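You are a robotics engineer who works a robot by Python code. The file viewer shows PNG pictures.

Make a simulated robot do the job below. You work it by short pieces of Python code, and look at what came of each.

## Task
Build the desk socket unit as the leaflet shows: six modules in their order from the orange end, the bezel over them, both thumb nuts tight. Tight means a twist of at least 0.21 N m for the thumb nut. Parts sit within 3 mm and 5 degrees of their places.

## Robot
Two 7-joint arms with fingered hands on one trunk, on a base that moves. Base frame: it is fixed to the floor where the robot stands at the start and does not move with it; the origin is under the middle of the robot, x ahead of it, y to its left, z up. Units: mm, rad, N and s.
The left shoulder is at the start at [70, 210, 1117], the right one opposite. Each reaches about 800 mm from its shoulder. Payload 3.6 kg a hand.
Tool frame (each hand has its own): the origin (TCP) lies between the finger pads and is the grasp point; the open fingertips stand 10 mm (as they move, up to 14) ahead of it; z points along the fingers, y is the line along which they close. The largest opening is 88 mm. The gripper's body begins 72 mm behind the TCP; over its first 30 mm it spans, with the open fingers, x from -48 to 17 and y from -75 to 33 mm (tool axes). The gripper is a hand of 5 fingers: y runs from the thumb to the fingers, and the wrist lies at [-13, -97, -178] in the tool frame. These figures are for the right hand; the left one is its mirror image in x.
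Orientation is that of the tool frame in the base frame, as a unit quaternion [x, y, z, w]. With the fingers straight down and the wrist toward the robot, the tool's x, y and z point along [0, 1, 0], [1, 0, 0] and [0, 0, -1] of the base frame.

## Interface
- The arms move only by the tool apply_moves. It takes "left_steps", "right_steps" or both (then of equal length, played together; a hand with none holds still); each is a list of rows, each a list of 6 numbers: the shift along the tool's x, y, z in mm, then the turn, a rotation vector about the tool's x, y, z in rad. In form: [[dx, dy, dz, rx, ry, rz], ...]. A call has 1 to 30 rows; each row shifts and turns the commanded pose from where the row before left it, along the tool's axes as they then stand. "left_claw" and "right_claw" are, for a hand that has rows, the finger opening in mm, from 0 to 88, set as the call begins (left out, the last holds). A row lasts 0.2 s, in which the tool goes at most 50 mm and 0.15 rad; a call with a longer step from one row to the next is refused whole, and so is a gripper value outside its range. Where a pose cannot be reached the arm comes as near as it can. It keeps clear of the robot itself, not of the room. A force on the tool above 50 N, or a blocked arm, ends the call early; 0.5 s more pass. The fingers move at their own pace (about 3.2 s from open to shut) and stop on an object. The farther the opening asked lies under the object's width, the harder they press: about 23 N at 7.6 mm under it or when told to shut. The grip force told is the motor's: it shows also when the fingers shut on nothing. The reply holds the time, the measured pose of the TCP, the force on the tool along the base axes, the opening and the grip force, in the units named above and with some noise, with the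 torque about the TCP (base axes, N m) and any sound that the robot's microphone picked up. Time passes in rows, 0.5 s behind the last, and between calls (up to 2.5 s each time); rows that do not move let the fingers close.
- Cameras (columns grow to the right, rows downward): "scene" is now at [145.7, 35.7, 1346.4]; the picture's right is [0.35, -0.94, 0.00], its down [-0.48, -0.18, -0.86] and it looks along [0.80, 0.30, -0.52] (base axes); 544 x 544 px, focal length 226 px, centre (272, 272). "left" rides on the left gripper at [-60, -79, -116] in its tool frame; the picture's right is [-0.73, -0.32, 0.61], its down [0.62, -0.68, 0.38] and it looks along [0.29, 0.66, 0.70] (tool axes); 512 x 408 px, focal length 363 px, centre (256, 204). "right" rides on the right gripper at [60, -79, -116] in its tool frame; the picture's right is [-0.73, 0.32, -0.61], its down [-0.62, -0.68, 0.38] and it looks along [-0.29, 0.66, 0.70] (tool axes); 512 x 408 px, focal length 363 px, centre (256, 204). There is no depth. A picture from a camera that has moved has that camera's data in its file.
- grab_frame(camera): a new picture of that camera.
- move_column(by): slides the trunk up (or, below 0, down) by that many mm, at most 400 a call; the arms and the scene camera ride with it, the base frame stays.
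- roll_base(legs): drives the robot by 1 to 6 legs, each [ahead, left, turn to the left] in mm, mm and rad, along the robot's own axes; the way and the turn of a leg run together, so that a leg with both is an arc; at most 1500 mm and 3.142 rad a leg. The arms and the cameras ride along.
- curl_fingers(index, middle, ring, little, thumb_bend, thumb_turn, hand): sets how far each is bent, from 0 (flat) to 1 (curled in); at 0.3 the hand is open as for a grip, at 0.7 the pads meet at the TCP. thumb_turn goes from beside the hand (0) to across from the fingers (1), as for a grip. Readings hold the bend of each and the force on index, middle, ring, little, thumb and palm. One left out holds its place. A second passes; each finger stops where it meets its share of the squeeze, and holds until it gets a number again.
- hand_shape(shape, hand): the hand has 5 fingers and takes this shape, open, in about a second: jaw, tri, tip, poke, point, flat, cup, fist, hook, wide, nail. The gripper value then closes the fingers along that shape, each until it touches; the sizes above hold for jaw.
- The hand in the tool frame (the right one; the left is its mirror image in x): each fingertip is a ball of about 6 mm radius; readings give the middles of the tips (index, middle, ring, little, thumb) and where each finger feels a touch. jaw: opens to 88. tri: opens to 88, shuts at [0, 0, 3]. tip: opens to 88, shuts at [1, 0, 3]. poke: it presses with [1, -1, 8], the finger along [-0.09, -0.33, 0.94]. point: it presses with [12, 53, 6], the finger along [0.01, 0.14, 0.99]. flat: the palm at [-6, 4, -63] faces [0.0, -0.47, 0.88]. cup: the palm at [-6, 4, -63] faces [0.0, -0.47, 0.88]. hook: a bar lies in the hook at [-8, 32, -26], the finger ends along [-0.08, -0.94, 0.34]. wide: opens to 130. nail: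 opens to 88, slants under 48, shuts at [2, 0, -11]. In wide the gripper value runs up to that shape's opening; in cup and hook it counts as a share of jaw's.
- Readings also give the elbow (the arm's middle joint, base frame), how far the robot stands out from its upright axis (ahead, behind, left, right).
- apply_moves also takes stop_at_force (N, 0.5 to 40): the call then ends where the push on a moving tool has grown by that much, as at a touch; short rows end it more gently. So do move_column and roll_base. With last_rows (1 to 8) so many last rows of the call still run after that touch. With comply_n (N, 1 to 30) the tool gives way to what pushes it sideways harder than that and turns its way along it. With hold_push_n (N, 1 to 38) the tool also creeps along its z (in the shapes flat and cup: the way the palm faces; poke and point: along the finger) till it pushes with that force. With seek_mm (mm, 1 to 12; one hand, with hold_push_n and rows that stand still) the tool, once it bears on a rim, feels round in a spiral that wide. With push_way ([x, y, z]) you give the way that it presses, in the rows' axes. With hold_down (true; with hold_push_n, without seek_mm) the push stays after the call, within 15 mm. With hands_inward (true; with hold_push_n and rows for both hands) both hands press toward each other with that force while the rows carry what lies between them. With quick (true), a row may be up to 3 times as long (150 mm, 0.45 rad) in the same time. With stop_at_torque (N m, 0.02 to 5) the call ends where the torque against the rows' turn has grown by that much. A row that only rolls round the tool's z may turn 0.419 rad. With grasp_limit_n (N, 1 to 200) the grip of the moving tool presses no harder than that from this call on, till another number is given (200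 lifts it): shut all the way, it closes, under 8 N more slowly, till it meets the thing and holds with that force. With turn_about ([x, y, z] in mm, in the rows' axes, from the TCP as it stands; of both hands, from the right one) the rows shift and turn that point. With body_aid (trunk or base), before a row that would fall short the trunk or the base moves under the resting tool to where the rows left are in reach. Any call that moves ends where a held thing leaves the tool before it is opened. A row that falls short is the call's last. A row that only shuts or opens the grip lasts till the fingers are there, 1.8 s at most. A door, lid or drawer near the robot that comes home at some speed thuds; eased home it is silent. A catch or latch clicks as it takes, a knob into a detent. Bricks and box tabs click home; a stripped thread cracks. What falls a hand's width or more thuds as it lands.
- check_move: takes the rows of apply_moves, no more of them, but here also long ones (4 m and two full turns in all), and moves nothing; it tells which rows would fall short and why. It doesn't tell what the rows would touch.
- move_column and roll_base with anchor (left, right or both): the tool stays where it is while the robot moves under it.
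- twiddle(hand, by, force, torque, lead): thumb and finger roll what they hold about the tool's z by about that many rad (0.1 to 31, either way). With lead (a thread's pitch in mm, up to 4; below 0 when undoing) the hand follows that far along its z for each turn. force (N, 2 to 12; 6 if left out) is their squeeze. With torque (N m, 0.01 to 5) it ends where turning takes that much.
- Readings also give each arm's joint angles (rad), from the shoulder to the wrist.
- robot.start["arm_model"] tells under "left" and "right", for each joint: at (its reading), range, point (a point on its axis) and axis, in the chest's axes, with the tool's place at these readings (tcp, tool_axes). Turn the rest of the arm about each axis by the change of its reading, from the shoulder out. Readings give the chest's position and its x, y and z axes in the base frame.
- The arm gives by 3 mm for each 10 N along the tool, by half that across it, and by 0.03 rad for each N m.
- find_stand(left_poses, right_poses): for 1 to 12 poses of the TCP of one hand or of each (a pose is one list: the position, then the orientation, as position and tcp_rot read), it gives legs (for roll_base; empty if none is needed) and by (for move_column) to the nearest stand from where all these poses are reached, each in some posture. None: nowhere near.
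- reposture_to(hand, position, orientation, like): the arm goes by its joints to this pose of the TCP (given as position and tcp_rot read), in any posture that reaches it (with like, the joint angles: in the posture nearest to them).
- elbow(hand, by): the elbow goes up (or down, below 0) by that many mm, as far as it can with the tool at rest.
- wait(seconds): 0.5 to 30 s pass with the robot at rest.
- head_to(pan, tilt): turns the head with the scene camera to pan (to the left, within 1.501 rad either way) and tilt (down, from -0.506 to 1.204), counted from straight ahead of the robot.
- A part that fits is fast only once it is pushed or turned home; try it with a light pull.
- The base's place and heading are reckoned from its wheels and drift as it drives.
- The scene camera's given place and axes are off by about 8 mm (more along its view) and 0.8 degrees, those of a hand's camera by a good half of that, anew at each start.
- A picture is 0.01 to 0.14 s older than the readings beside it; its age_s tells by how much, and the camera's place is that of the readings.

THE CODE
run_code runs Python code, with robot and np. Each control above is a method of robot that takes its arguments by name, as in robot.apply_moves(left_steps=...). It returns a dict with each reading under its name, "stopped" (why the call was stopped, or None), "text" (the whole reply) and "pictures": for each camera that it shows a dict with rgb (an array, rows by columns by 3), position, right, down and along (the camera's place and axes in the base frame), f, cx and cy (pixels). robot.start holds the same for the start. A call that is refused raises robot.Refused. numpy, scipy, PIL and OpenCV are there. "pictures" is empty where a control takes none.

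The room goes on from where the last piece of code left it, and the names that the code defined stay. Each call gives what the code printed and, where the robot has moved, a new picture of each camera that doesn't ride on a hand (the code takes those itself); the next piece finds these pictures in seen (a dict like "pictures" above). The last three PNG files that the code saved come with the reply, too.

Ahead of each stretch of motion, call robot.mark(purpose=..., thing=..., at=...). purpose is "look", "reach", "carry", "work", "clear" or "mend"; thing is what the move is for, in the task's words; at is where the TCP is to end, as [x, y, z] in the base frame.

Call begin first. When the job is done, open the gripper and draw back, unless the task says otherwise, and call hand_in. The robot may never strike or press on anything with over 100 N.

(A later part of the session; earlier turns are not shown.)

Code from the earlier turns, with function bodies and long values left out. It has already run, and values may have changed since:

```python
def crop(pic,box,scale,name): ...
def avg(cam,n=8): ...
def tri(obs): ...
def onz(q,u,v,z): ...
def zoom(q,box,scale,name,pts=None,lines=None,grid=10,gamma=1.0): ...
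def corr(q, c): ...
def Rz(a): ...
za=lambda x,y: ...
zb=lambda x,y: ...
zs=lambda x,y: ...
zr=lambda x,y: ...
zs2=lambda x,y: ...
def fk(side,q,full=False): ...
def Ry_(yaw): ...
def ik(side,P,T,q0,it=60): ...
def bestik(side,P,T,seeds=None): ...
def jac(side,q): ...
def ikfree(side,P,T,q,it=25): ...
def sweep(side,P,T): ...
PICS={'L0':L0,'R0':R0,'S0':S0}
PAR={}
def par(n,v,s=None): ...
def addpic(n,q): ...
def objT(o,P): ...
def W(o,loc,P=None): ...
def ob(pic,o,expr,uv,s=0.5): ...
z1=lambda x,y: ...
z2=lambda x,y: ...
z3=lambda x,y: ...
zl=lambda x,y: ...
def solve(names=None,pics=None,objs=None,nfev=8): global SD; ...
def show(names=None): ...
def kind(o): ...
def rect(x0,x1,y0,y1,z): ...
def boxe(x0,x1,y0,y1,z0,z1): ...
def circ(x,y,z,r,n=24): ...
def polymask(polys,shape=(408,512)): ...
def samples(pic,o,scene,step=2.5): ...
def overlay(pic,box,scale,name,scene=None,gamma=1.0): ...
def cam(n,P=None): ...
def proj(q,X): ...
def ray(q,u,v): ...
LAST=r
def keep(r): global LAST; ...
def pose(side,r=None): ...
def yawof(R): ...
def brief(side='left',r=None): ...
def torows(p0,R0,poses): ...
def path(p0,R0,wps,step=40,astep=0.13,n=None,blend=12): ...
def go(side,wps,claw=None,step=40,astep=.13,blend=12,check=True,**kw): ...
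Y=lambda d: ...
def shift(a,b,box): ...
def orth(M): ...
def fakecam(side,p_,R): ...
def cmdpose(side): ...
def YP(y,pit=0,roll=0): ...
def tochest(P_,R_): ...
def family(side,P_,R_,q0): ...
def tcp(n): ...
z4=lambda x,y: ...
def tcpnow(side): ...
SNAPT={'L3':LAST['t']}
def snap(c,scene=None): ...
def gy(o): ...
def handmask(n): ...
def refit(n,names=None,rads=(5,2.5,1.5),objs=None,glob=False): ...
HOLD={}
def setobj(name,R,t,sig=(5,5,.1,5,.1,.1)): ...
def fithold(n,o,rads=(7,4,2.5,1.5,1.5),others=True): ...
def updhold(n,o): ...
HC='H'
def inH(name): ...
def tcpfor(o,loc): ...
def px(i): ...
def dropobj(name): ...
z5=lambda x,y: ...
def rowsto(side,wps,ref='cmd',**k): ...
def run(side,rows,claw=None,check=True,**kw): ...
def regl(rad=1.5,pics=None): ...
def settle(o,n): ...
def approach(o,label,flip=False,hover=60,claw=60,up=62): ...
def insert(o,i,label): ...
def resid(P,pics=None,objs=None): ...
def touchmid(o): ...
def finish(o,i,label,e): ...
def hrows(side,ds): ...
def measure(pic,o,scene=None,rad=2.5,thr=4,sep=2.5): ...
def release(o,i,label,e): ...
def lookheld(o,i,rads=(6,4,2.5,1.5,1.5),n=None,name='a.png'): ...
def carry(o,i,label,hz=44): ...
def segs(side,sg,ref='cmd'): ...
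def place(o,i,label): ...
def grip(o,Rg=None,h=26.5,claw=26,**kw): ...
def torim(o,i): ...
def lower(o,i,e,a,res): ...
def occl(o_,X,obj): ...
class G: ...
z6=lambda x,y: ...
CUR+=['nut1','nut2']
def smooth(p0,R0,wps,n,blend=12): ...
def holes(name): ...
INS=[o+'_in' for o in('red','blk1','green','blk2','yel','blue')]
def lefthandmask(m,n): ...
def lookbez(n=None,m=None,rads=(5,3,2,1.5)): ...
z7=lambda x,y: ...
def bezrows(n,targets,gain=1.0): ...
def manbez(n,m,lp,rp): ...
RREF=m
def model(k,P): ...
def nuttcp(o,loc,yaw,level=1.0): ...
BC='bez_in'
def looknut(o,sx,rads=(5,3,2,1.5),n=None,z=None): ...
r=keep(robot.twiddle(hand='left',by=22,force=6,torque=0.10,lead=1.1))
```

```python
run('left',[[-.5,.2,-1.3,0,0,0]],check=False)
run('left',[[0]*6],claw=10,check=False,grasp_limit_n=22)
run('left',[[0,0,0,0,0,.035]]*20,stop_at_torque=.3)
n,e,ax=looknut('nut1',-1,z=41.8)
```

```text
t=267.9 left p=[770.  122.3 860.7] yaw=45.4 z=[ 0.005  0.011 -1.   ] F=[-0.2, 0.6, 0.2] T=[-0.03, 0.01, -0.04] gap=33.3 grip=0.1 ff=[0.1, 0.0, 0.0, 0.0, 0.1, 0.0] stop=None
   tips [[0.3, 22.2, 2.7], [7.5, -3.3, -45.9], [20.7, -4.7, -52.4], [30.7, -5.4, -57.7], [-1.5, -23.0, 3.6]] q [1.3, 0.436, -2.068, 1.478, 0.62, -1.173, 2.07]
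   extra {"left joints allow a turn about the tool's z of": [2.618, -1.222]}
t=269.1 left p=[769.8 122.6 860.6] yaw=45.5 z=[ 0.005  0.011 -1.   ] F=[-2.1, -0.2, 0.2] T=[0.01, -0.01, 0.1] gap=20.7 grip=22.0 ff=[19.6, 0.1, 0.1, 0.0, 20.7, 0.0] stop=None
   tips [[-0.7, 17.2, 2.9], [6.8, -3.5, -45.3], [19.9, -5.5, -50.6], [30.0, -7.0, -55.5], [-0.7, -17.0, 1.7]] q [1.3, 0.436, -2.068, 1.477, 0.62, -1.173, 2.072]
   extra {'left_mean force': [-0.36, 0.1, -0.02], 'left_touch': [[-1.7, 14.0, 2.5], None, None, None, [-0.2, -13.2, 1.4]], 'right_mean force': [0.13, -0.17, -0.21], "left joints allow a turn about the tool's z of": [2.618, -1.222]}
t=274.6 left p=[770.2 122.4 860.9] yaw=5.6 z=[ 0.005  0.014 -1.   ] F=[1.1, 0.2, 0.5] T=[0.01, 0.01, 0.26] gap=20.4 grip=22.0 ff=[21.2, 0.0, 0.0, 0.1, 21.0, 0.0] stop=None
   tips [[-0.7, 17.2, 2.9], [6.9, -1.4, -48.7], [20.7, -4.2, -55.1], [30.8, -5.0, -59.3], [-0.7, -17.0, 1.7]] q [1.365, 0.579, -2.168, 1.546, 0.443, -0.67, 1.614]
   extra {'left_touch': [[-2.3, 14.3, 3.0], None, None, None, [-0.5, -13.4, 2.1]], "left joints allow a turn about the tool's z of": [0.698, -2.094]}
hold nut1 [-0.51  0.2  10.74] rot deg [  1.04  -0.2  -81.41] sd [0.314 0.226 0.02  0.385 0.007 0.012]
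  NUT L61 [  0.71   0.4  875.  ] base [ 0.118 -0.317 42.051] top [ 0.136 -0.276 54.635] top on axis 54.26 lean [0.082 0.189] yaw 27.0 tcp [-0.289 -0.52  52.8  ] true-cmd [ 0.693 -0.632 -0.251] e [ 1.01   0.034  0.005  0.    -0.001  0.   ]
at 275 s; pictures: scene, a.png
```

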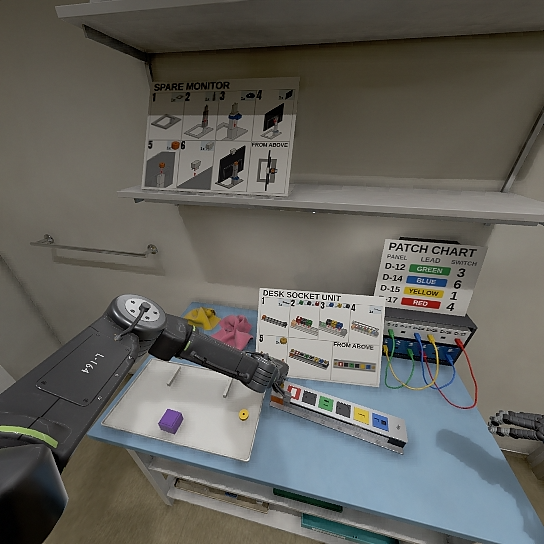

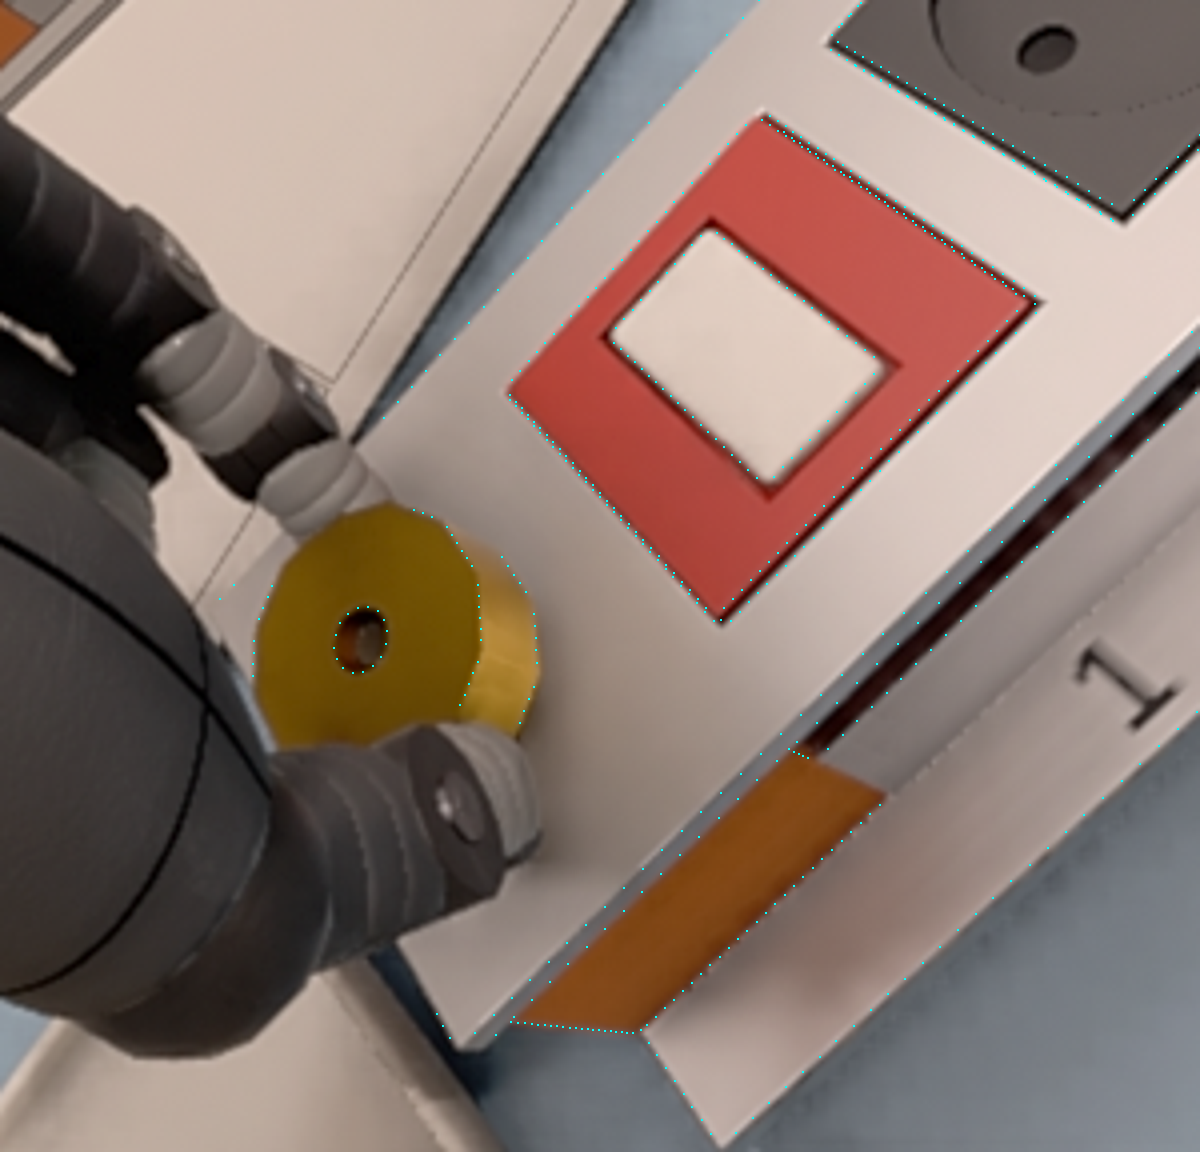

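```python
run('left',[[0,0,0,0,0,.035]]*6,stop_at_torque=.12)
tq=[LAST['left_wrist_torque'][2]]
for i in range(3): keep(robot.wait(seconds=.5));tq.append(LAST['left_wrist_torque'][2])
print('torque',tq,np.mean(tq));brief()
n,e,ax=looknut('nut1',-1,z=41.8)
```

```text
t=276.3 left p=[771.3 117.  860.9] yaw=-6.8 z=[ 0.007  0.007 -1.   ] F=[-0.5, -6.9, 0.0] T=[-0.01, -0.01, 0.1] gap=19.1 grip=22.1 ff=[19.3, 0.0, 0.0, 0.0, 20.6, 0.0] stop=None
   tips [[-0.9, 14.9, 2.9], [6.9, -1.4, -48.7], [20.7, -4.2, -55.1], [30.8, -5.0, -59.3], [-0.1, -16.3, 2.0]] q [1.386, 0.593, -2.201, 1.51, 0.469, -0.473, 1.429]
   extra {'left_touch': [[0.3, 11.8, 3.6], None, None, None, [1.1, -12.4, 2.1]], "left joints allow a turn about the tool's z of": [0.524, -2.269]}
torque [0.1, 0.1, 0.06, 0.04] 0.075
t=277.8 left p=[771.3 116.9 860.9] yaw=-6.8 z=[ 0.006  0.008 -1.   ] F=[0.0, -7.2, 0.1] T=[-0.04, 0.0, 0.04] gap=19.0 grip=22.1 ff=[19.8, 0.0, 0.1, 0.1, 19.9, 0.0] stop=None
   tips [[-0.9, 14.9, 2.9], [6.9, -1.4, -48.7], [20.7, -4.2, -55.1], [30.8, -5.0, -59.3], [-0.1, -16.3, 2.0]] q [1.386, 0.595, -2.201, 1.51, 0.469, -0.469, 1.426]
   extra {'left_mean force': [-0.33, -7.23, -0.24], 'left_touch': [[-0.5, 12.3, 3.2], None, None, None, [0.7, -13.4, 2.6]], 'right_mean force': [-0.05, -0.09, -0.32]}
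hold nut1 [ 4.7  -0.27 10.79] rot deg [  0.74   0.24 -91.42] sd [0.456 0.228 0.023 0.541 0.01  0.013]
  NUT L62 [  1.09   0.42 952.  ] base [-0.087 -0.36  42.089] top [-0.094 -0.318 54.674] top on axis 54.35 lean [-0.032  0.188] yaw 24.9 tcp [ 4.357 -2.029 52.865] true-cmd [ 4.99  -2.122 -0.3  ] e [ 1.404  0.525 -0.856 -0.001 -0.001 -0.005]
at 278 s; pictures: scene, a.png
```

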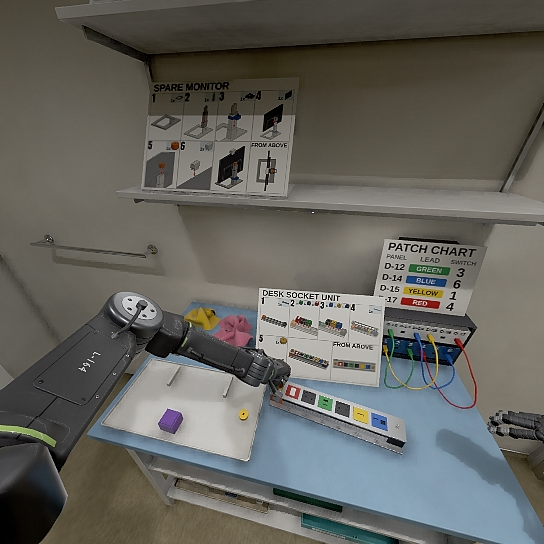

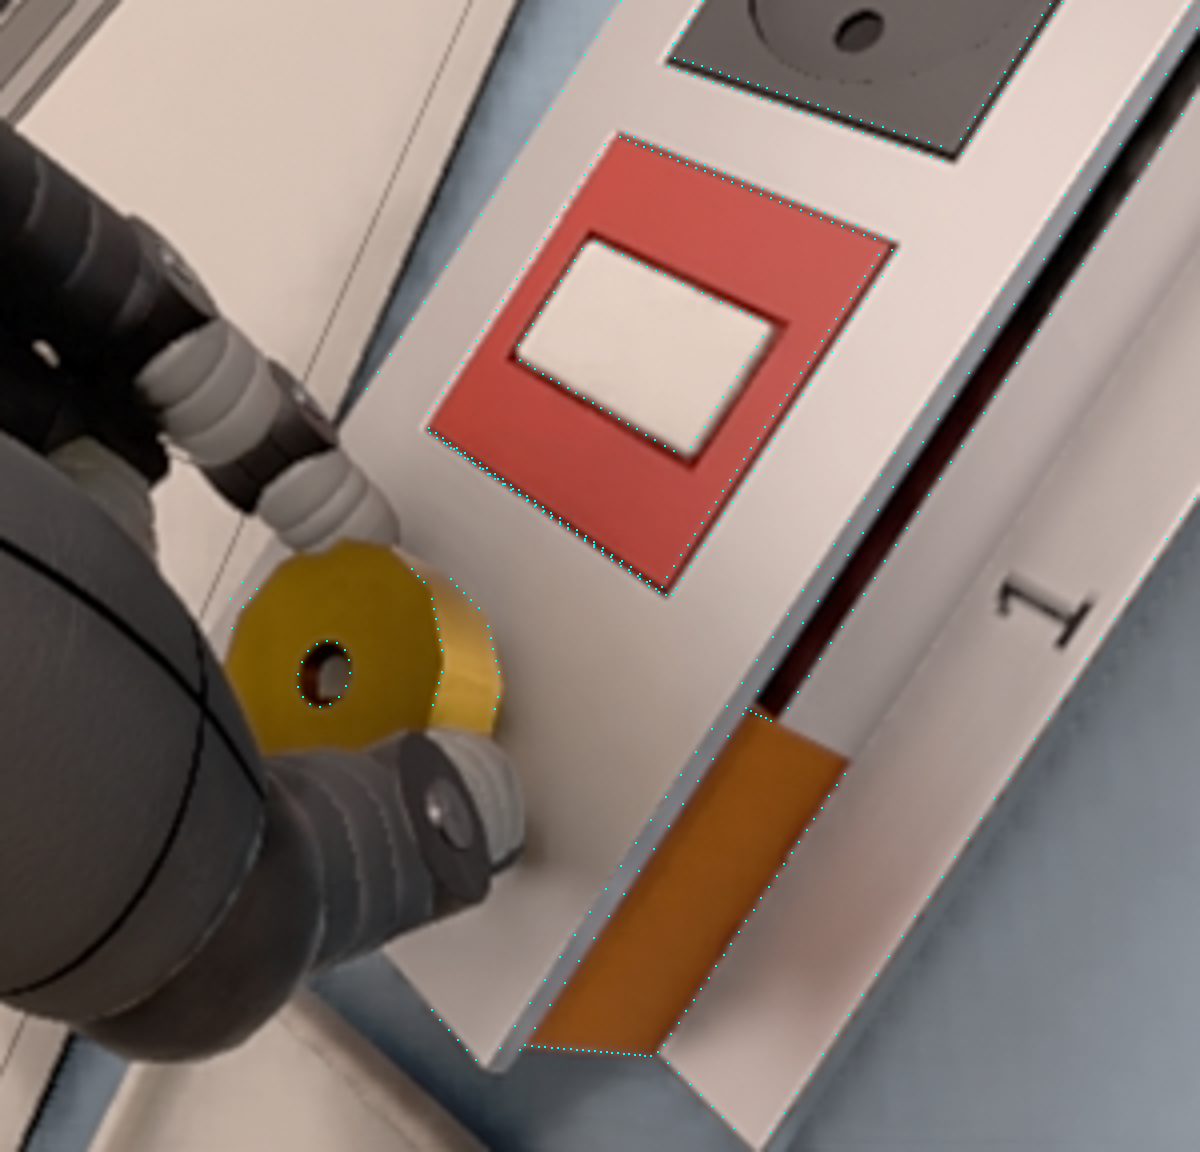

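```python
run('left',[[0]*6],claw=36,check=False)
run('left',segs('left',[([(W(HC,(-167,0,51.9))+Y(34)@[.3,0,0],Y(34))],dict(n=7))]))
n,e,ax=looknut('nut1',-1,z=41.8)
m=snap('R',[HC,BC]+INS);lefthandmask(m,n);print(refit(m,objs=[HC,BC],rads=(2.5,1.5)),PAR['e'+m])
print('housing vs leaflet shift px',shift(PICS[RREF]['rgb'],PICS[m]['rgb'],(85,170,190,250)),shift(PICS[RREF]['rgb'],PICS[m]['rgb'],(205,110,260,175)))
```

```text
t=280.7 left p=[772.  116.2 859.9] yaw=-6.8 z=[ 0.006  0.008 -1.   ] F=[0.6, 0.5, -0.6] T=[0.01, 0.04, 0.01] gap=37.2 grip=0.1 ff=[0.1, 0.0, 0.0, 0.0, 0.0, 0.1] stop=None
   tips [[-0.2, 24.5, 3.3], [6.9, -4.3, -39.8], [21.2, -5.9, -48.7], [31.3, -7.1, -52.0], [-0.2, -25.1, 2.5]] q [1.388, 0.592, -2.199, 1.513, 0.471, -0.48, 1.426]
   extra {'left_mean force': [-0.13, -0.32, -0.36], 'right_mean force': [-0.03, -0.05, 0.0], "left joints allow a turn about the tool's z of": [0.524, -2.269]}
t=282.6 left p=[768.9 119.7 859.7] yaw=33.9 z=[-0.004  0.    -1.   ] F=[-1.0, 1.1, 0.5] T=[-0.01, -0.02, 0.05] gap=36.9 grip=0.0 ff=[0.1, 0.0, 0.1, 0.0, 0.0, 0.0] stop=None
   tips [[-0.2, 24.5, 3.3], [6.9, -4.3, -39.8], [21.0, -6.7, -47.8], [31.3, -7.1, -52.0], [-0.2, -25.1, 2.5]] q [1.265, 0.515, -2.007, 1.524, 0.531, -1.066, 1.887]
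   extra {"left joints allow a turn about the tool's z of": [1.222, -1.396]}
hold nut1 [ 0.79  3.14 10.96] rot deg [ -0.02  -0.22 -49.79] sd [0.126 0.239 0.015 0.298 0.006 0.008]
  NUT L63 [  0.89   0.37 725.  ] base [ 0.11   0.049 41.914] top [ 0.045  0.019 54.498] top on axis 54.47 lean [-0.3   -0.138] yaw 23.9 tcp [ 1.801 -2.69  52.875] true-cmd [ 2.664 -2.572  0.587] e [ 0.697  0.828 -1.086 -0.002  0.    -0.003]
(np.float64(0.8480183433232205), np.float64(0.2828739329027339), 912) [ 1.548  0.789  0.165  0.002 -0.003 -0.005]
housing vs leaflet shift px [-0.296 -2.121] [-0.128 -0.671]
at 283 s; pictures: scene, a.png
```

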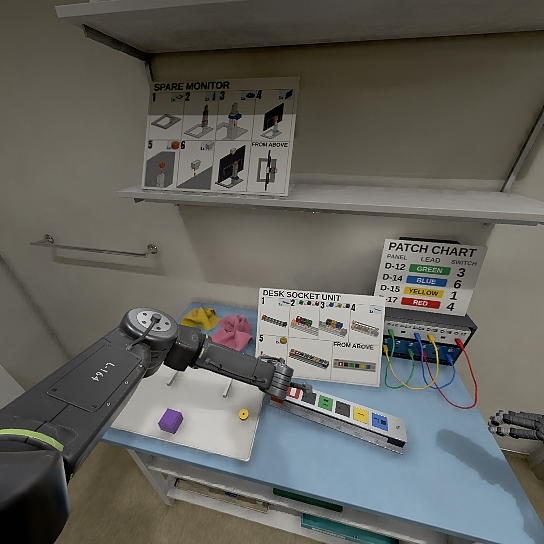

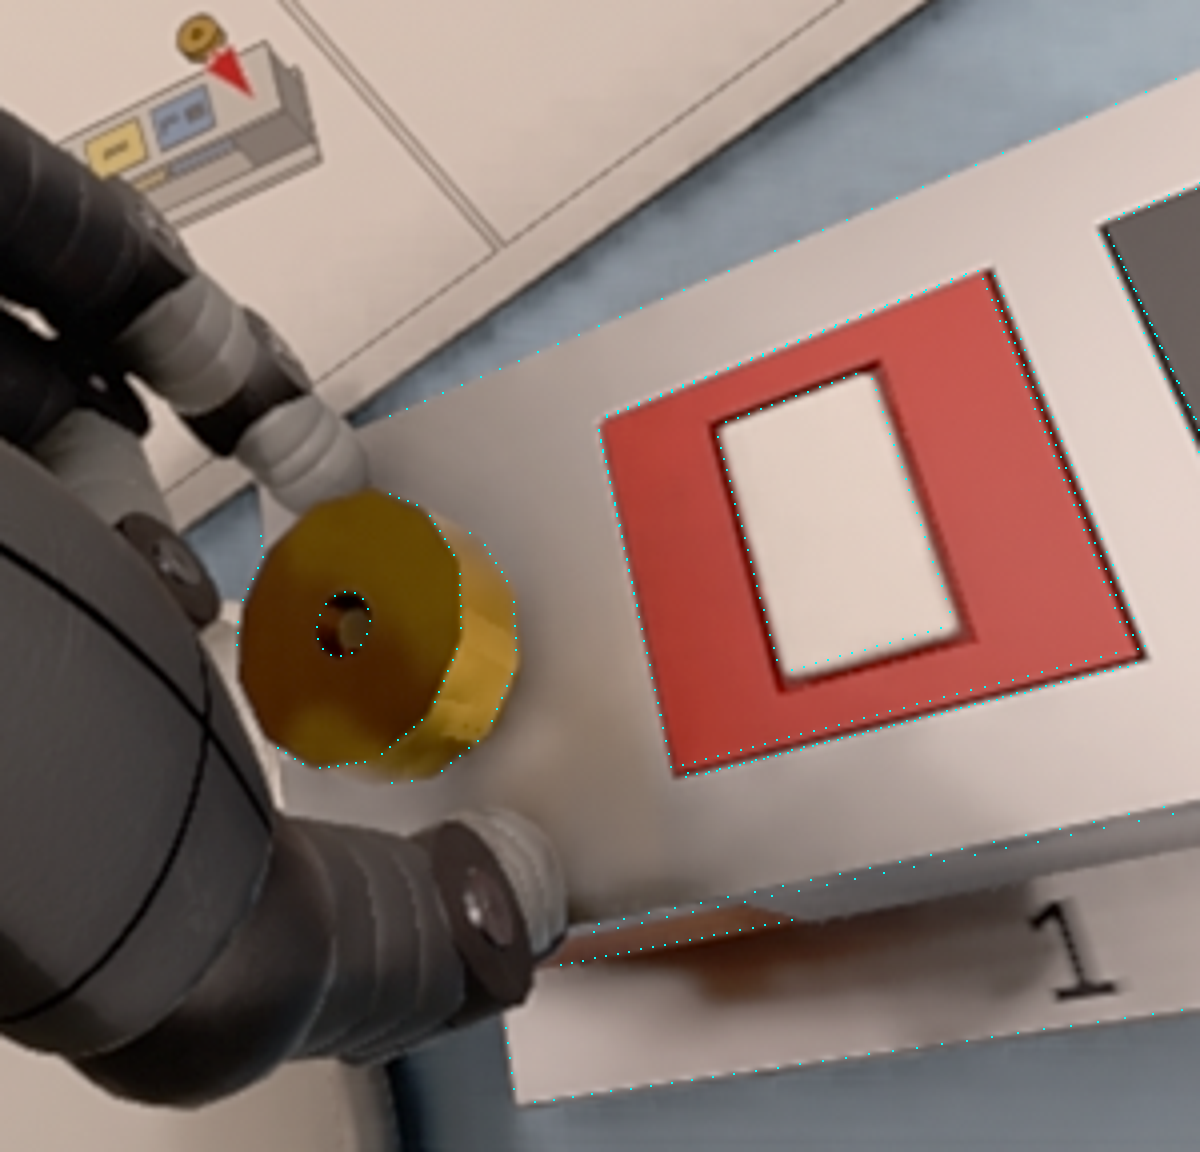

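```python
import inspect
r=robot.grab_frame(camera='left')
print(r.keys()); print(r['text'][:600])
from PIL import Image
Image.fromarray(r['pictures']['left']['rgb']).resize((1024,816),Image.LANCZOS).save('a.png')
```

```text
dict_keys(['stopped', 'text', 'taken', 'pictures'])
taken
at 283 s; pictures: a.png
```

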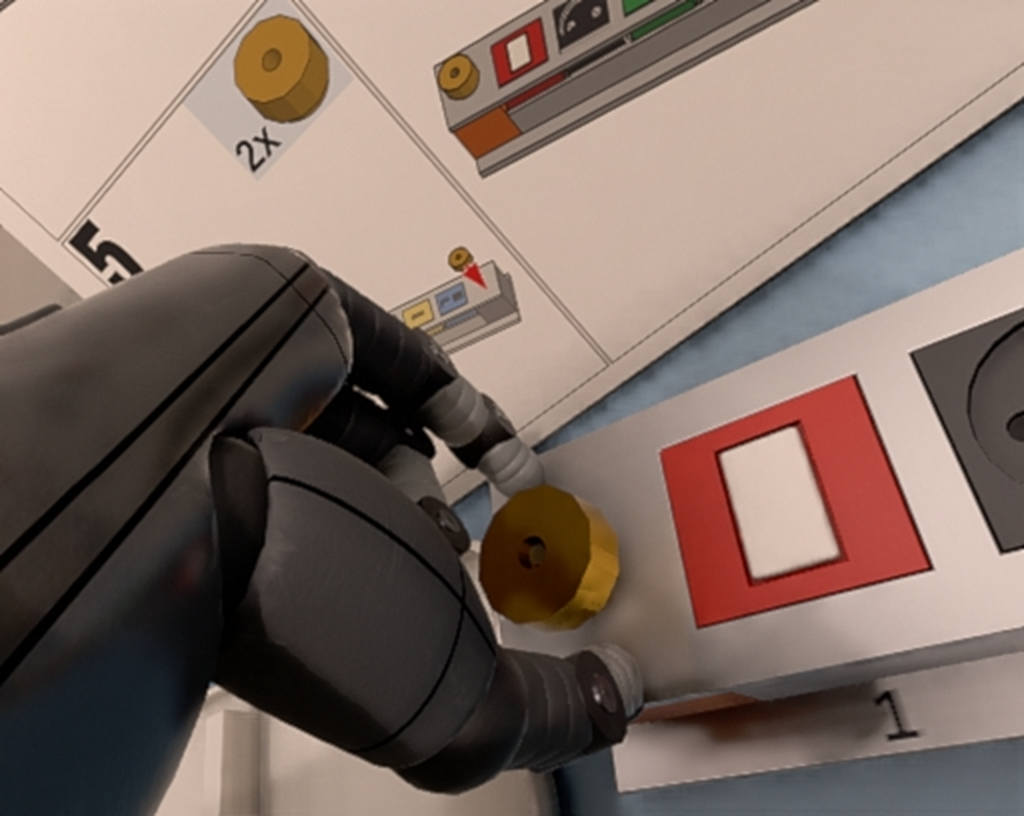

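```python
robot.mark(purpose='work',thing='thumb nut at the orange end',at=[float(x) for x in W(HC,(-167,0,52))])
run('left',[[0.6,1.5,0.4,0,0,0],[0.6,1.5,0.4,0,0,0]],check=False)
T0=[LAST['left_wrist_torque']]
run('left',[[0]*6]*3,claw=10,check=False,grasp_limit_n=24)
T0.append(LAST['left_wrist_torque'])
run('left',[[0,0,0,0,0,0.035]]*4,check=False,stop_at_torque=0.28)
T=[LAST['left_wrist_torque']]
for i in range(2):
    keep(robot.wait(seconds=0.5));T.append(LAST['left_wrist_torque']);print(LAST['left_wrist_force'])
print(T0,T)
r=robot.grab_frame(camera='left')
Image.fromarray(r['pictures']['left']['rgb']).resize((1024,816),Image.LANCZOS).save('a.png')
```

```text
t=283.6 left p=[773.7 122.7 859.7] yaw=33.8 z=[-0.003 -0.001 -1.   ] F=[0.2, 0.3, 0.8] T=[0.0, 0.02, -0.01] gap=36.9 grip=0.1 ff=[0.1, 0.1, 0.0, 0.1, 0.0, 0.0] stop=None
   tips [[-0.2, 24.5, 3.3], [6.9, -4.3, -39.8], [21.0, -6.7, -47.8], [31.3, -7.1, -52.0], [-0.2, -25.1, 2.5]] q [1.265, 0.511, -2.005, 1.506, 0.536, -1.054, 1.874]
   extra {"left joints allow a turn about the tool's z of": [1.222, -1.571]}
t=285.1 left p=[773.1 122.8 859.4] yaw=33.8 z=[-0.004  0.    -1.   ] F=[-2.4, -1.1, -0.2] T=[-0.01, 0.01, 0.03] gap=22.4 grip=22.9 ff=[19.0, 0.0, 0.0, 0.0, 21.5, 0.0] stop=None
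   tips [[-0.6, 16.5, 3.0], [7.3, -3.0, -47.4], [20.1, -6.5, -51.7], [29.6, -6.0, -57.6], [0.4, -18.3, 1.9]] q [1.265, 0.511, -2.005, 1.504, 0.538, -1.054, 1.874]
   extra {'left_mean force': [-1.61, -0.61, 0.09], 'left_touch': [[-0.2, 13.5, 2.0], None, None, None, [0.1, -14.1, 2.7]], 'right_mean force': [0.13, 0.0, 0.07], "left joints allow a turn about the tool's z of": [1.222, -1.571]}
t=286.5 left p=[772.7 123.3 859.2] yaw=26.1 z=[-0.001  0.003 -1.   ] F=[-3.6, 1.5, 0.4] T=[-0.03, 0.03, 0.12] gap=22.3 grip=23.0 ff=[19.6, 0.0, 0.0, 0.0, 21.5, 0.0] stop=None
   tips [[-0.6, 16.5, 3.0], [6.3, -1.3, -49.2], [20.5, -5.3, -54.0], [31.8, -5.1, -59.1], [-3.4, -17.7, 2.7]] q [1.274, 0.545, -2.025, 1.525, 0.499, -0.958, 1.789]
   extra {'left_touch': [[-1.4, 12.9, 2.2], None, None, None, [-1.9, -14.3, 1.6]], "left joints allow a turn about the tool's z of": [1.047, -1.571]}
[-1.8, -2.8, 0.0]
[-1.2, -3.1, 0.0]
[[0.0, 0.02, -0.01], [-0.01, 0.01, 0.03]] [[-0.03, 0.03, 0.12], [-0.06, 0.0, 0.09], [-0.02, 0.0, 0.06]]
at 287 s; pictures: scene, a.png
```

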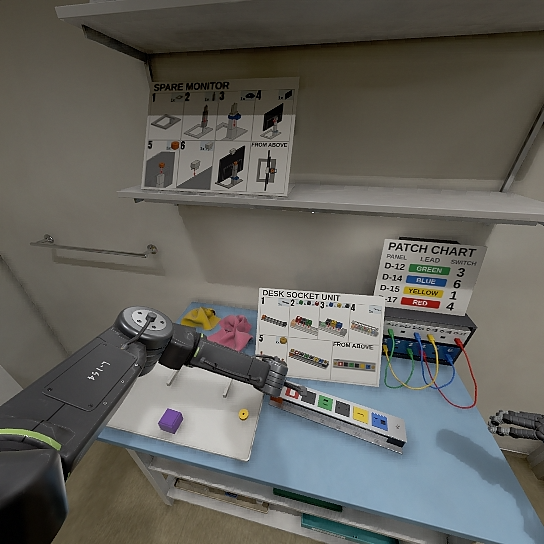

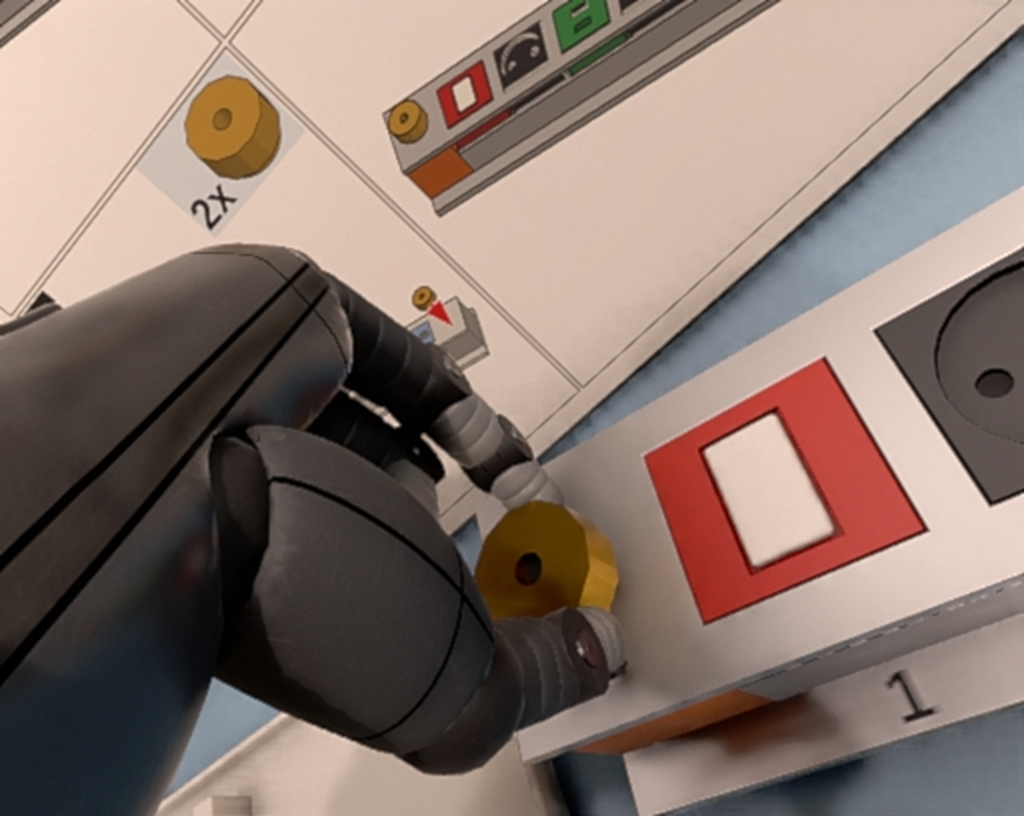

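```python
def tq(n=3):
    T=[LAST['left_wrist_torque'][2]]
    for i in range(n):
        keep(robot.wait(seconds=0.5));T.append(LAST['left_wrist_torque'][2])
    R=pose('left')[1]
    print('Tz',T,'mean',np.mean(T).round(3),'F tool',R.T@np.array(LAST['left_wrist_force']),'touch',LAST.get('left_touch'),'ff',LAST['left_finger forces'],'tips',LAST['left_fingertips'][0],LAST['left_fingertips'][4])
    return np.mean(T)
run('left',[[0,-0.07,0,0,0,0.035]]*7,check=False,stop_at_torque=0.22,turn_about=[0,7,0])
tq(2)
r=robot.grab_frame(camera='left')
Image.fromarray(r['pictures']['left']['rgb']).resize((1024,816),Image.LANCZOS).save('a.png')
```

```text
t=289.3 left p=[772.4 122.9 859.5] yaw=12.2 z=[-0.002  0.001 -1.   ] F=[2.6, -4.9, 0.7] T=[-0.01, -0.04, 0.1] gap=21.3 grip=23.3 ff=[20.5, 0.1, 0.0, 0.0, 21.6, 0.0] stop=None
   tips [[-0.2, 16.5, 3.0], [6.3, -1.3, -49.2], [20.8, -4.1, -55.1], [31.8, -5.1, -59.1], [-5.6, -16.2, 2.2]] q [1.311, 0.585, -2.084, 1.534, 0.466, -0.756, 1.634]
   extra {'left_touch': [[-1.3, 12.8, 3.1], None, None, None, [-3.9, -12.8, 1.9]], "left joints allow a turn about the tool's z of": [1.92, -1.92]}
Tz [0.1, 0.13, 0.11] mean 0.113 F tool [-5.513  1.903 -0.789] touch [[-0.3, 13.0, 2.9], None, None, None, [-3.4, -12.8, 3.0]] ff [21.3, 0.0, 0.0, 0.0, 21.9, 0.0] tips [-0.2, 16.5, 3.0] [-5.6, -16.2, 2.2]
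at 290 s; pictures: scene, a.png
```

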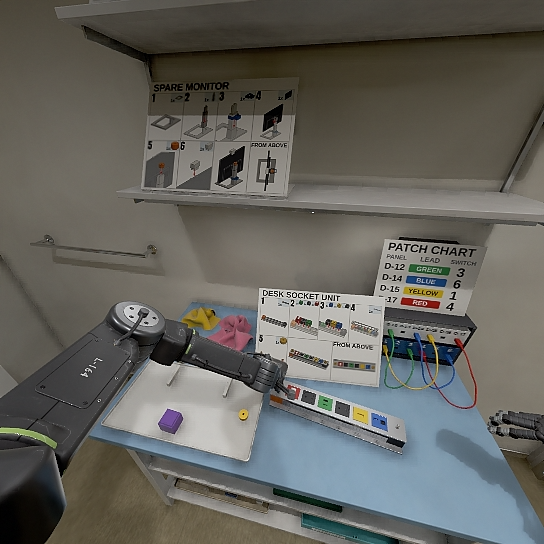

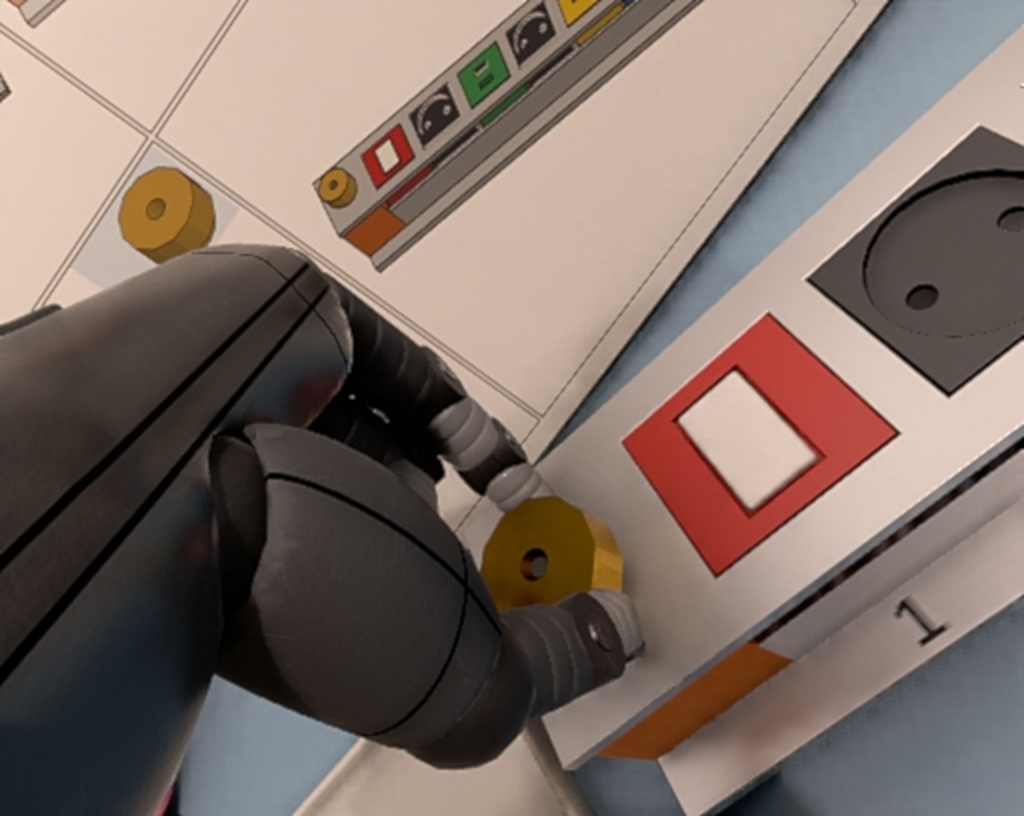

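```python
for k in sorted([k for k in PAR if k.startswith('nut1_L')],key=lambda s:int(s.split('L')[1])):
    n=k.split('_')[1]
    print(k,(np.degrees(PAR[k][2])%30).round(1),'toolyaw',round(yawof(tcp(n)[1]),1),SNAPT.get(n))
looknut('nut1',-1,z=40.3)
```

```text
nut1_L54 10.3 toolyaw 24.9 161.5
nut1_L55 9.5 toolyaw 25.0 162.8
nut1_L56 6.9 toolyaw 20.3 167.9
nut1_L57 6.0 toolyaw 20.3 169.9
nut1_L58 1.7 toolyaw 20.3 171.6
nut1_L59 22.4 toolyaw 20.3 196.0
nut1_L60 11.0 toolyaw 45.4 267.1
nut1_L61 27.0 toolyaw 5.6 274.6
nut1_L62 24.9 toolyaw -6.6 277.8
nut1_L63 23.9 toolyaw 34.1 282.6
hold nut1 [ 0.87 -0.3   9.76] rot deg [  0.19   0.77 -72.65] sd [0.383 0.306 0.023 0.51  0.007 0.015]
  NUT L64 [  1.01   0.43 793.  ] base [-0.103 -0.182 41.869] top [-0.025 -0.06  54.453] top on axis 54.41 lean [0.355 0.554] yaw 24.8 tcp [ 0.762  0.064 51.628] true-cmd [ 5.366 -1.566  0.278] e [ 2.483  0.334 -0.357 -0.002 -0.002 -0.005]
at 290 s; pictures: scene, a.png
```

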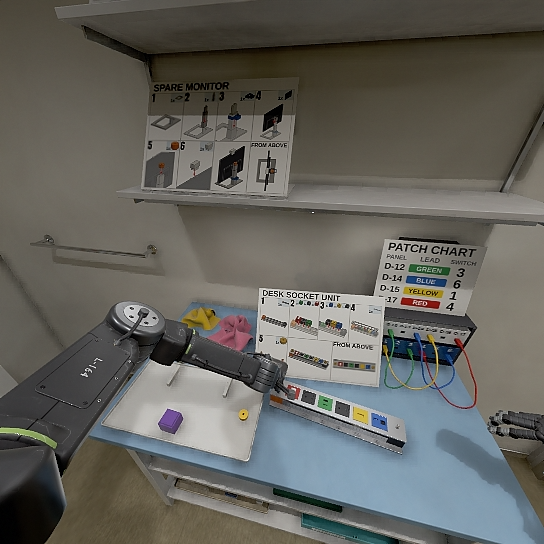

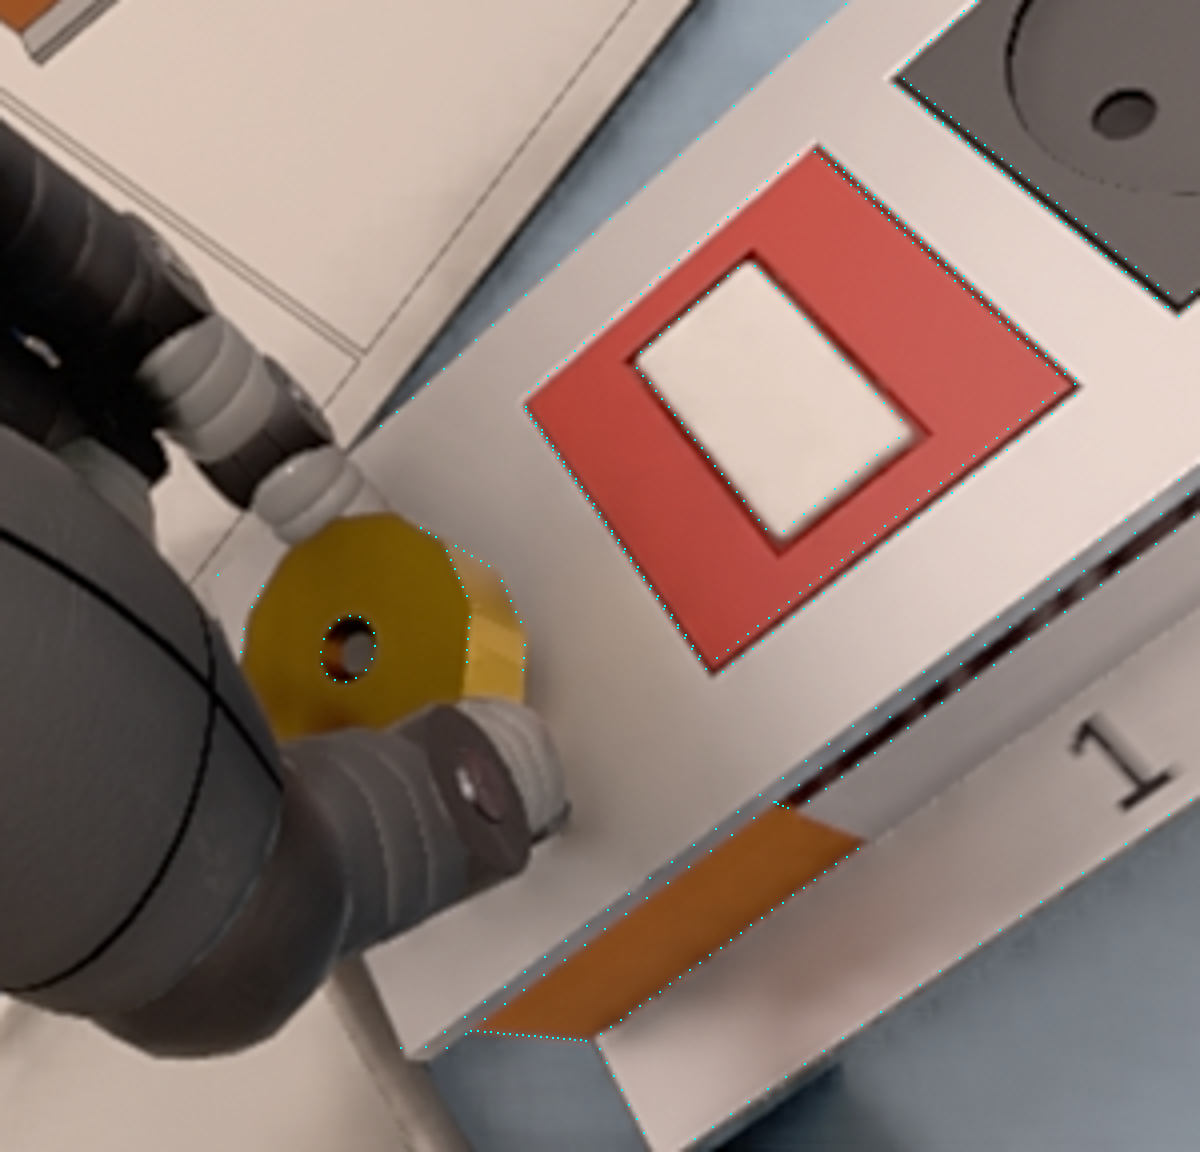

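```python
run('left',[[-0.3,0,0,0,0,0.035]]*5,check=False,stop_at_torque=0.2)
tq(2)
looknut('nut1',-1,z=40.3)
```

```text
t=293.4 left p=[771.7 123.4 857.7] yaw=1.9 z=[-0.003 -0.    -1.   ] F=[-4.2, -2.7, 0.5] T=[0.06, -0.03, -0.01] gap=9.0 grip=0.0 ff=[4.4, 0.0, 0.0, 0.1, 0.0, 0.1] stop=stopped in row 5 (left hand): the held thing left the tool; the commanded pose is now the measured one
   tips [[-2.1, 7.0, 1.5], [6.6, -3.9, -39.8], [20.8, -6.6, -46.9], [31.0, -6.6, -51.8], [0.6, -11.0, 2.9]] q [1.337, 0.604, -2.126, 1.518, 0.476, -0.597, 1.496]
   extra {'left_touch': [[2.8, 15.4, -3.7], None, None, None, None], "left joints allow a turn about the tool's z of": [1.745, -2.094], 'stopped in row 5 (left hand)': 'the held thing left the tool; the commanded pose is now the measured one'}
Tz [-0.01, -0.04, -0.08] mean -0.043 F tool [-3.889 -3.726 -1.178] touch [[1.5, 15.4, 5.8], None, None, None, None] ff [6.8, 0.1, 0.0, 0.0, 0.0, 0.0] tips [-0.1, 11.8, 4.6] [-0.1, -10.7, 2.0]
hold nut1 [-1.15 -1.83  8.65] rot deg [ -3.51  -0.99 -84.47] sd [1.176 0.999 0.039 1.554 0.036 0.073]
  NUT L65 [  1.22   0.67 212.  ] base [ 1.217  0.662 41.426] top [ 1.337 -0.025 53.991] top on axis 53.24 lean [ 0.544 -3.126] yaw 26.4 tcp [ 0.529  2.736 50.066] true-cmd [ 4.062  1.103 -1.07 ] e [ 0.912 -1.667  2.228  0.    -0.    -0.001]
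at 294 s; pictures: scene, a.png
```

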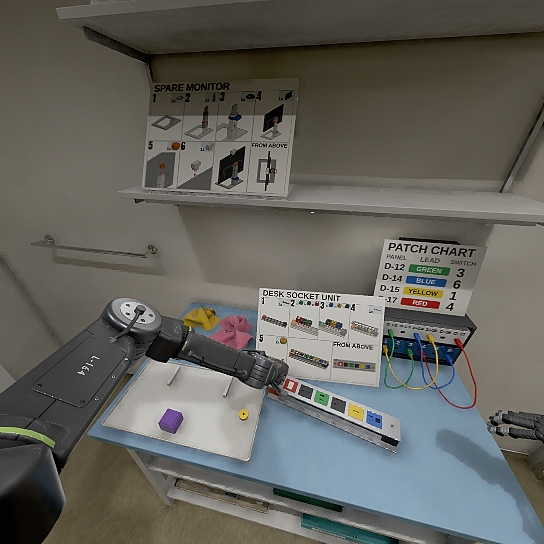

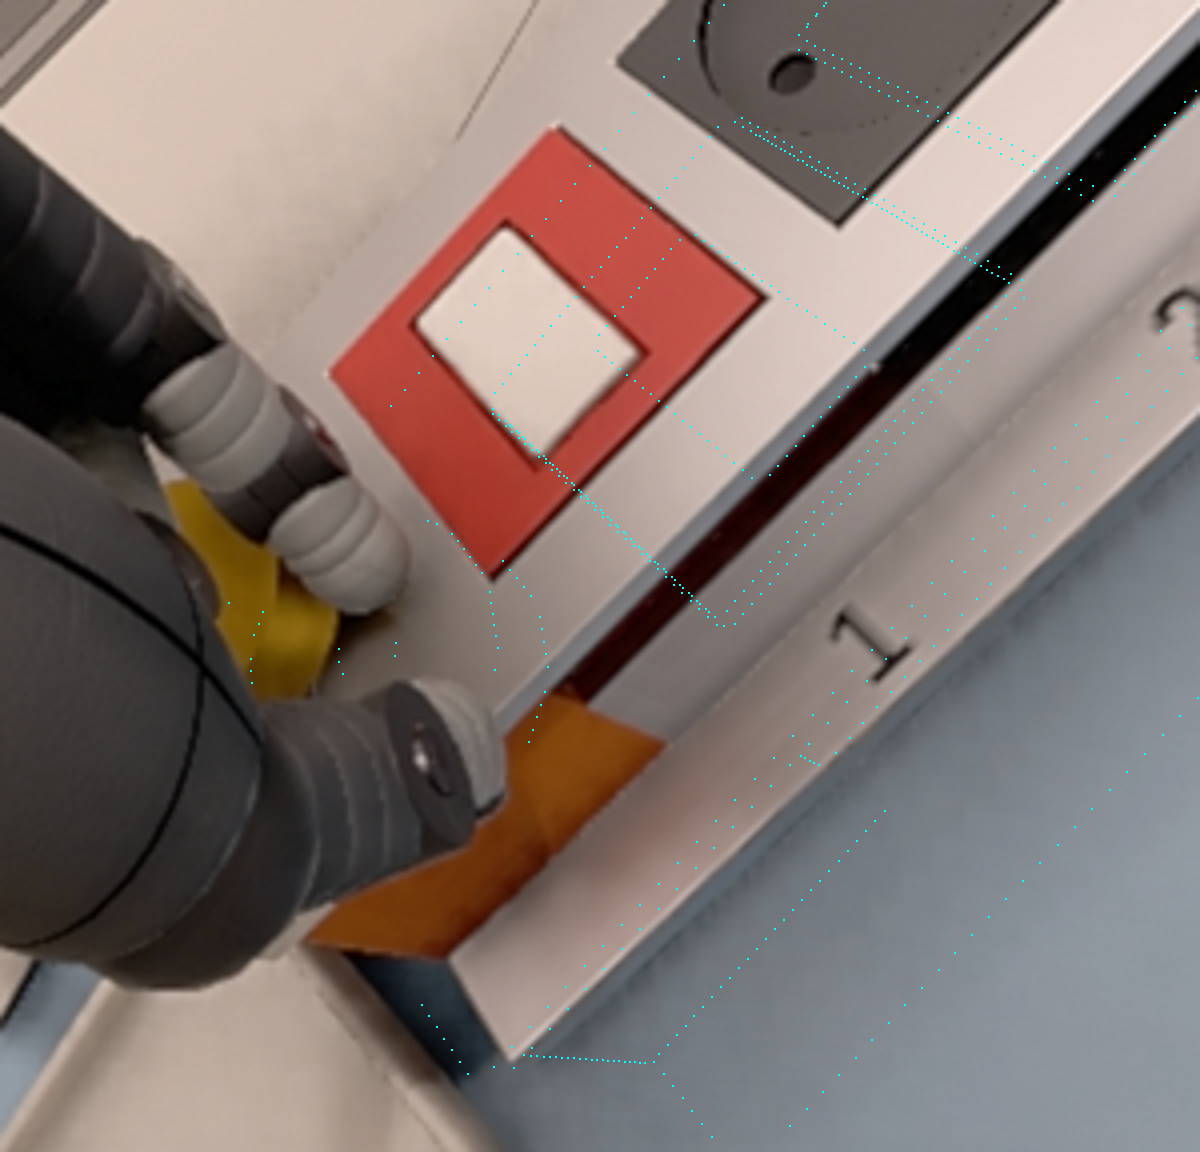

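```python
for c,f in (('left','a.png'),('right','b.png')):
    r=robot.grab_frame(camera=c)
    Image.fromarray(r['pictures'][c]['rgb']).resize((1280,1020),Image.LANCZOS).save(f)
r=robot.grab_frame(camera='scene')
Image.fromarray(r['pictures']['scene']['rgb']).crop((230,320,430,470)).resize((1200,900),Image.LANCZOS).save('c.png')
print([ (k,v) for k,v in PAR.items() if not k.startswith('e') and '_L' not in k])
```

```text
[('cL', array([-5.15 , -3.301,  8.967, -0.009, -0.002, -0.002])), ('cR', array([ 0.512,  1.619, -6.649,  0.   ,  0.005,  0.008])), ('cS', array([ 4.16 ,  7.547, 11.688,  0.001,  0.003, -0.011])), ('drift', array([0.017, 1.427, 0.003])), ('H', array([817.302, -39.846,  -1.288])), ('zp', array([806.708])), ('hw', array([22.46])), ('hb', array([36.471])), ('P', array([49.019])), ('td', array([1.508])), ('Wi', array([44.501])), ('Wo', array([52.113])), ('xb0', array([147.463])), ('xb1', array([186.822])), ('Wb', array([51.216])), ('Wp', array([78.861])), ('xs', array([167.018])), ('hs', array([16.235])), ('cx', array([10.])), ('ccx', array([5.903])), ('ccy', array([15.978])), ('hf', array([0.448])), ('ztr', array([804.696])), ('Mx', array([44.996])), ('My', array([41.972])), ('Mh', array([34.655])), ('Bx', array([38.778])), ('By', array([35.736])), ('Bh', array([4.807])), ('zbz', array([822.943])), ('Lz', array([374.436])), ('Wz', array([58.046])), ('wx', array([40.178])), ('wy', array([36.982])), ('tz', array([3.607])), ('nr', array([13.999])), ('nh', array([12.584])), ('red', array([533.173, 457.905,  -0.243])), ('blk1', array([455.62 , 463.888,  -2.63 ])), ('green', array([598.698, 312.973,  -1.845])), ('blk2', array([607.613, 158.538,   0.272])), ('yel', array([567.689, 377.552,  -1.271])), ('blue', array([634.688, 239.496,  -1.554])), ('pur', array([521.742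, 321.804,  -1.213])), ('bez', array([655.789, 360.82 ,  -1.143])), ('nut1', array([484.558, 395.631,   0.177])), ('nut2', array([658.095, 170.342,   0.42 ])), ('biasL', array([-0.445])), ('biasR', array([-0.92])), ('biasS', array([-0.158])), ('rkx', array([15.229])), ('rky', array([24.721])), ('rkh', array([0.047])), ('iL', array([-0.001, -0.002, -0.089,  0.135])), ('iR', array([ 0.002,  0.   ,  0.208, -0.256])), ('iS', array([ 0.001,  0.002, -0.185, -0.285])), ('red_b', array([534.951, 465.97 ,  -0.225])), ('red_in', array([783.338,  78.104,  -1.288, 808.366,   0.   ,  -0.   ])), ('blk1_in', array([796.405,  30.547,  -1.288, 808.774,  -0.001,   0.001])), ('green_in', array([810.153, -16.787,  -1.288, 808.679,   0.   ,   0.001])), ('blk2_in', array([824.029, -63.422,  -1.288, 808.814,   0.001,   0.002])), ('yel_in', array([ 837.582, -110.892,   -1.288,  808.564,    0.   ,    0.001])), ('blue_in', array([ 851.564, -157.174,   -1.288,  808.635,    0.   ,    0.001])), ('rh', array([3.469])), ('rs', array([2.076])), ('rn', array([3.254])), ('xp', array([186.334])), ('bez_in', array([817.431, -39.856,  -1.288, 846.909,  -0.001,  -0.001])), ('nb', array([2.611]))]
at 294 s; pictures: a.png, b.png, c.png
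```

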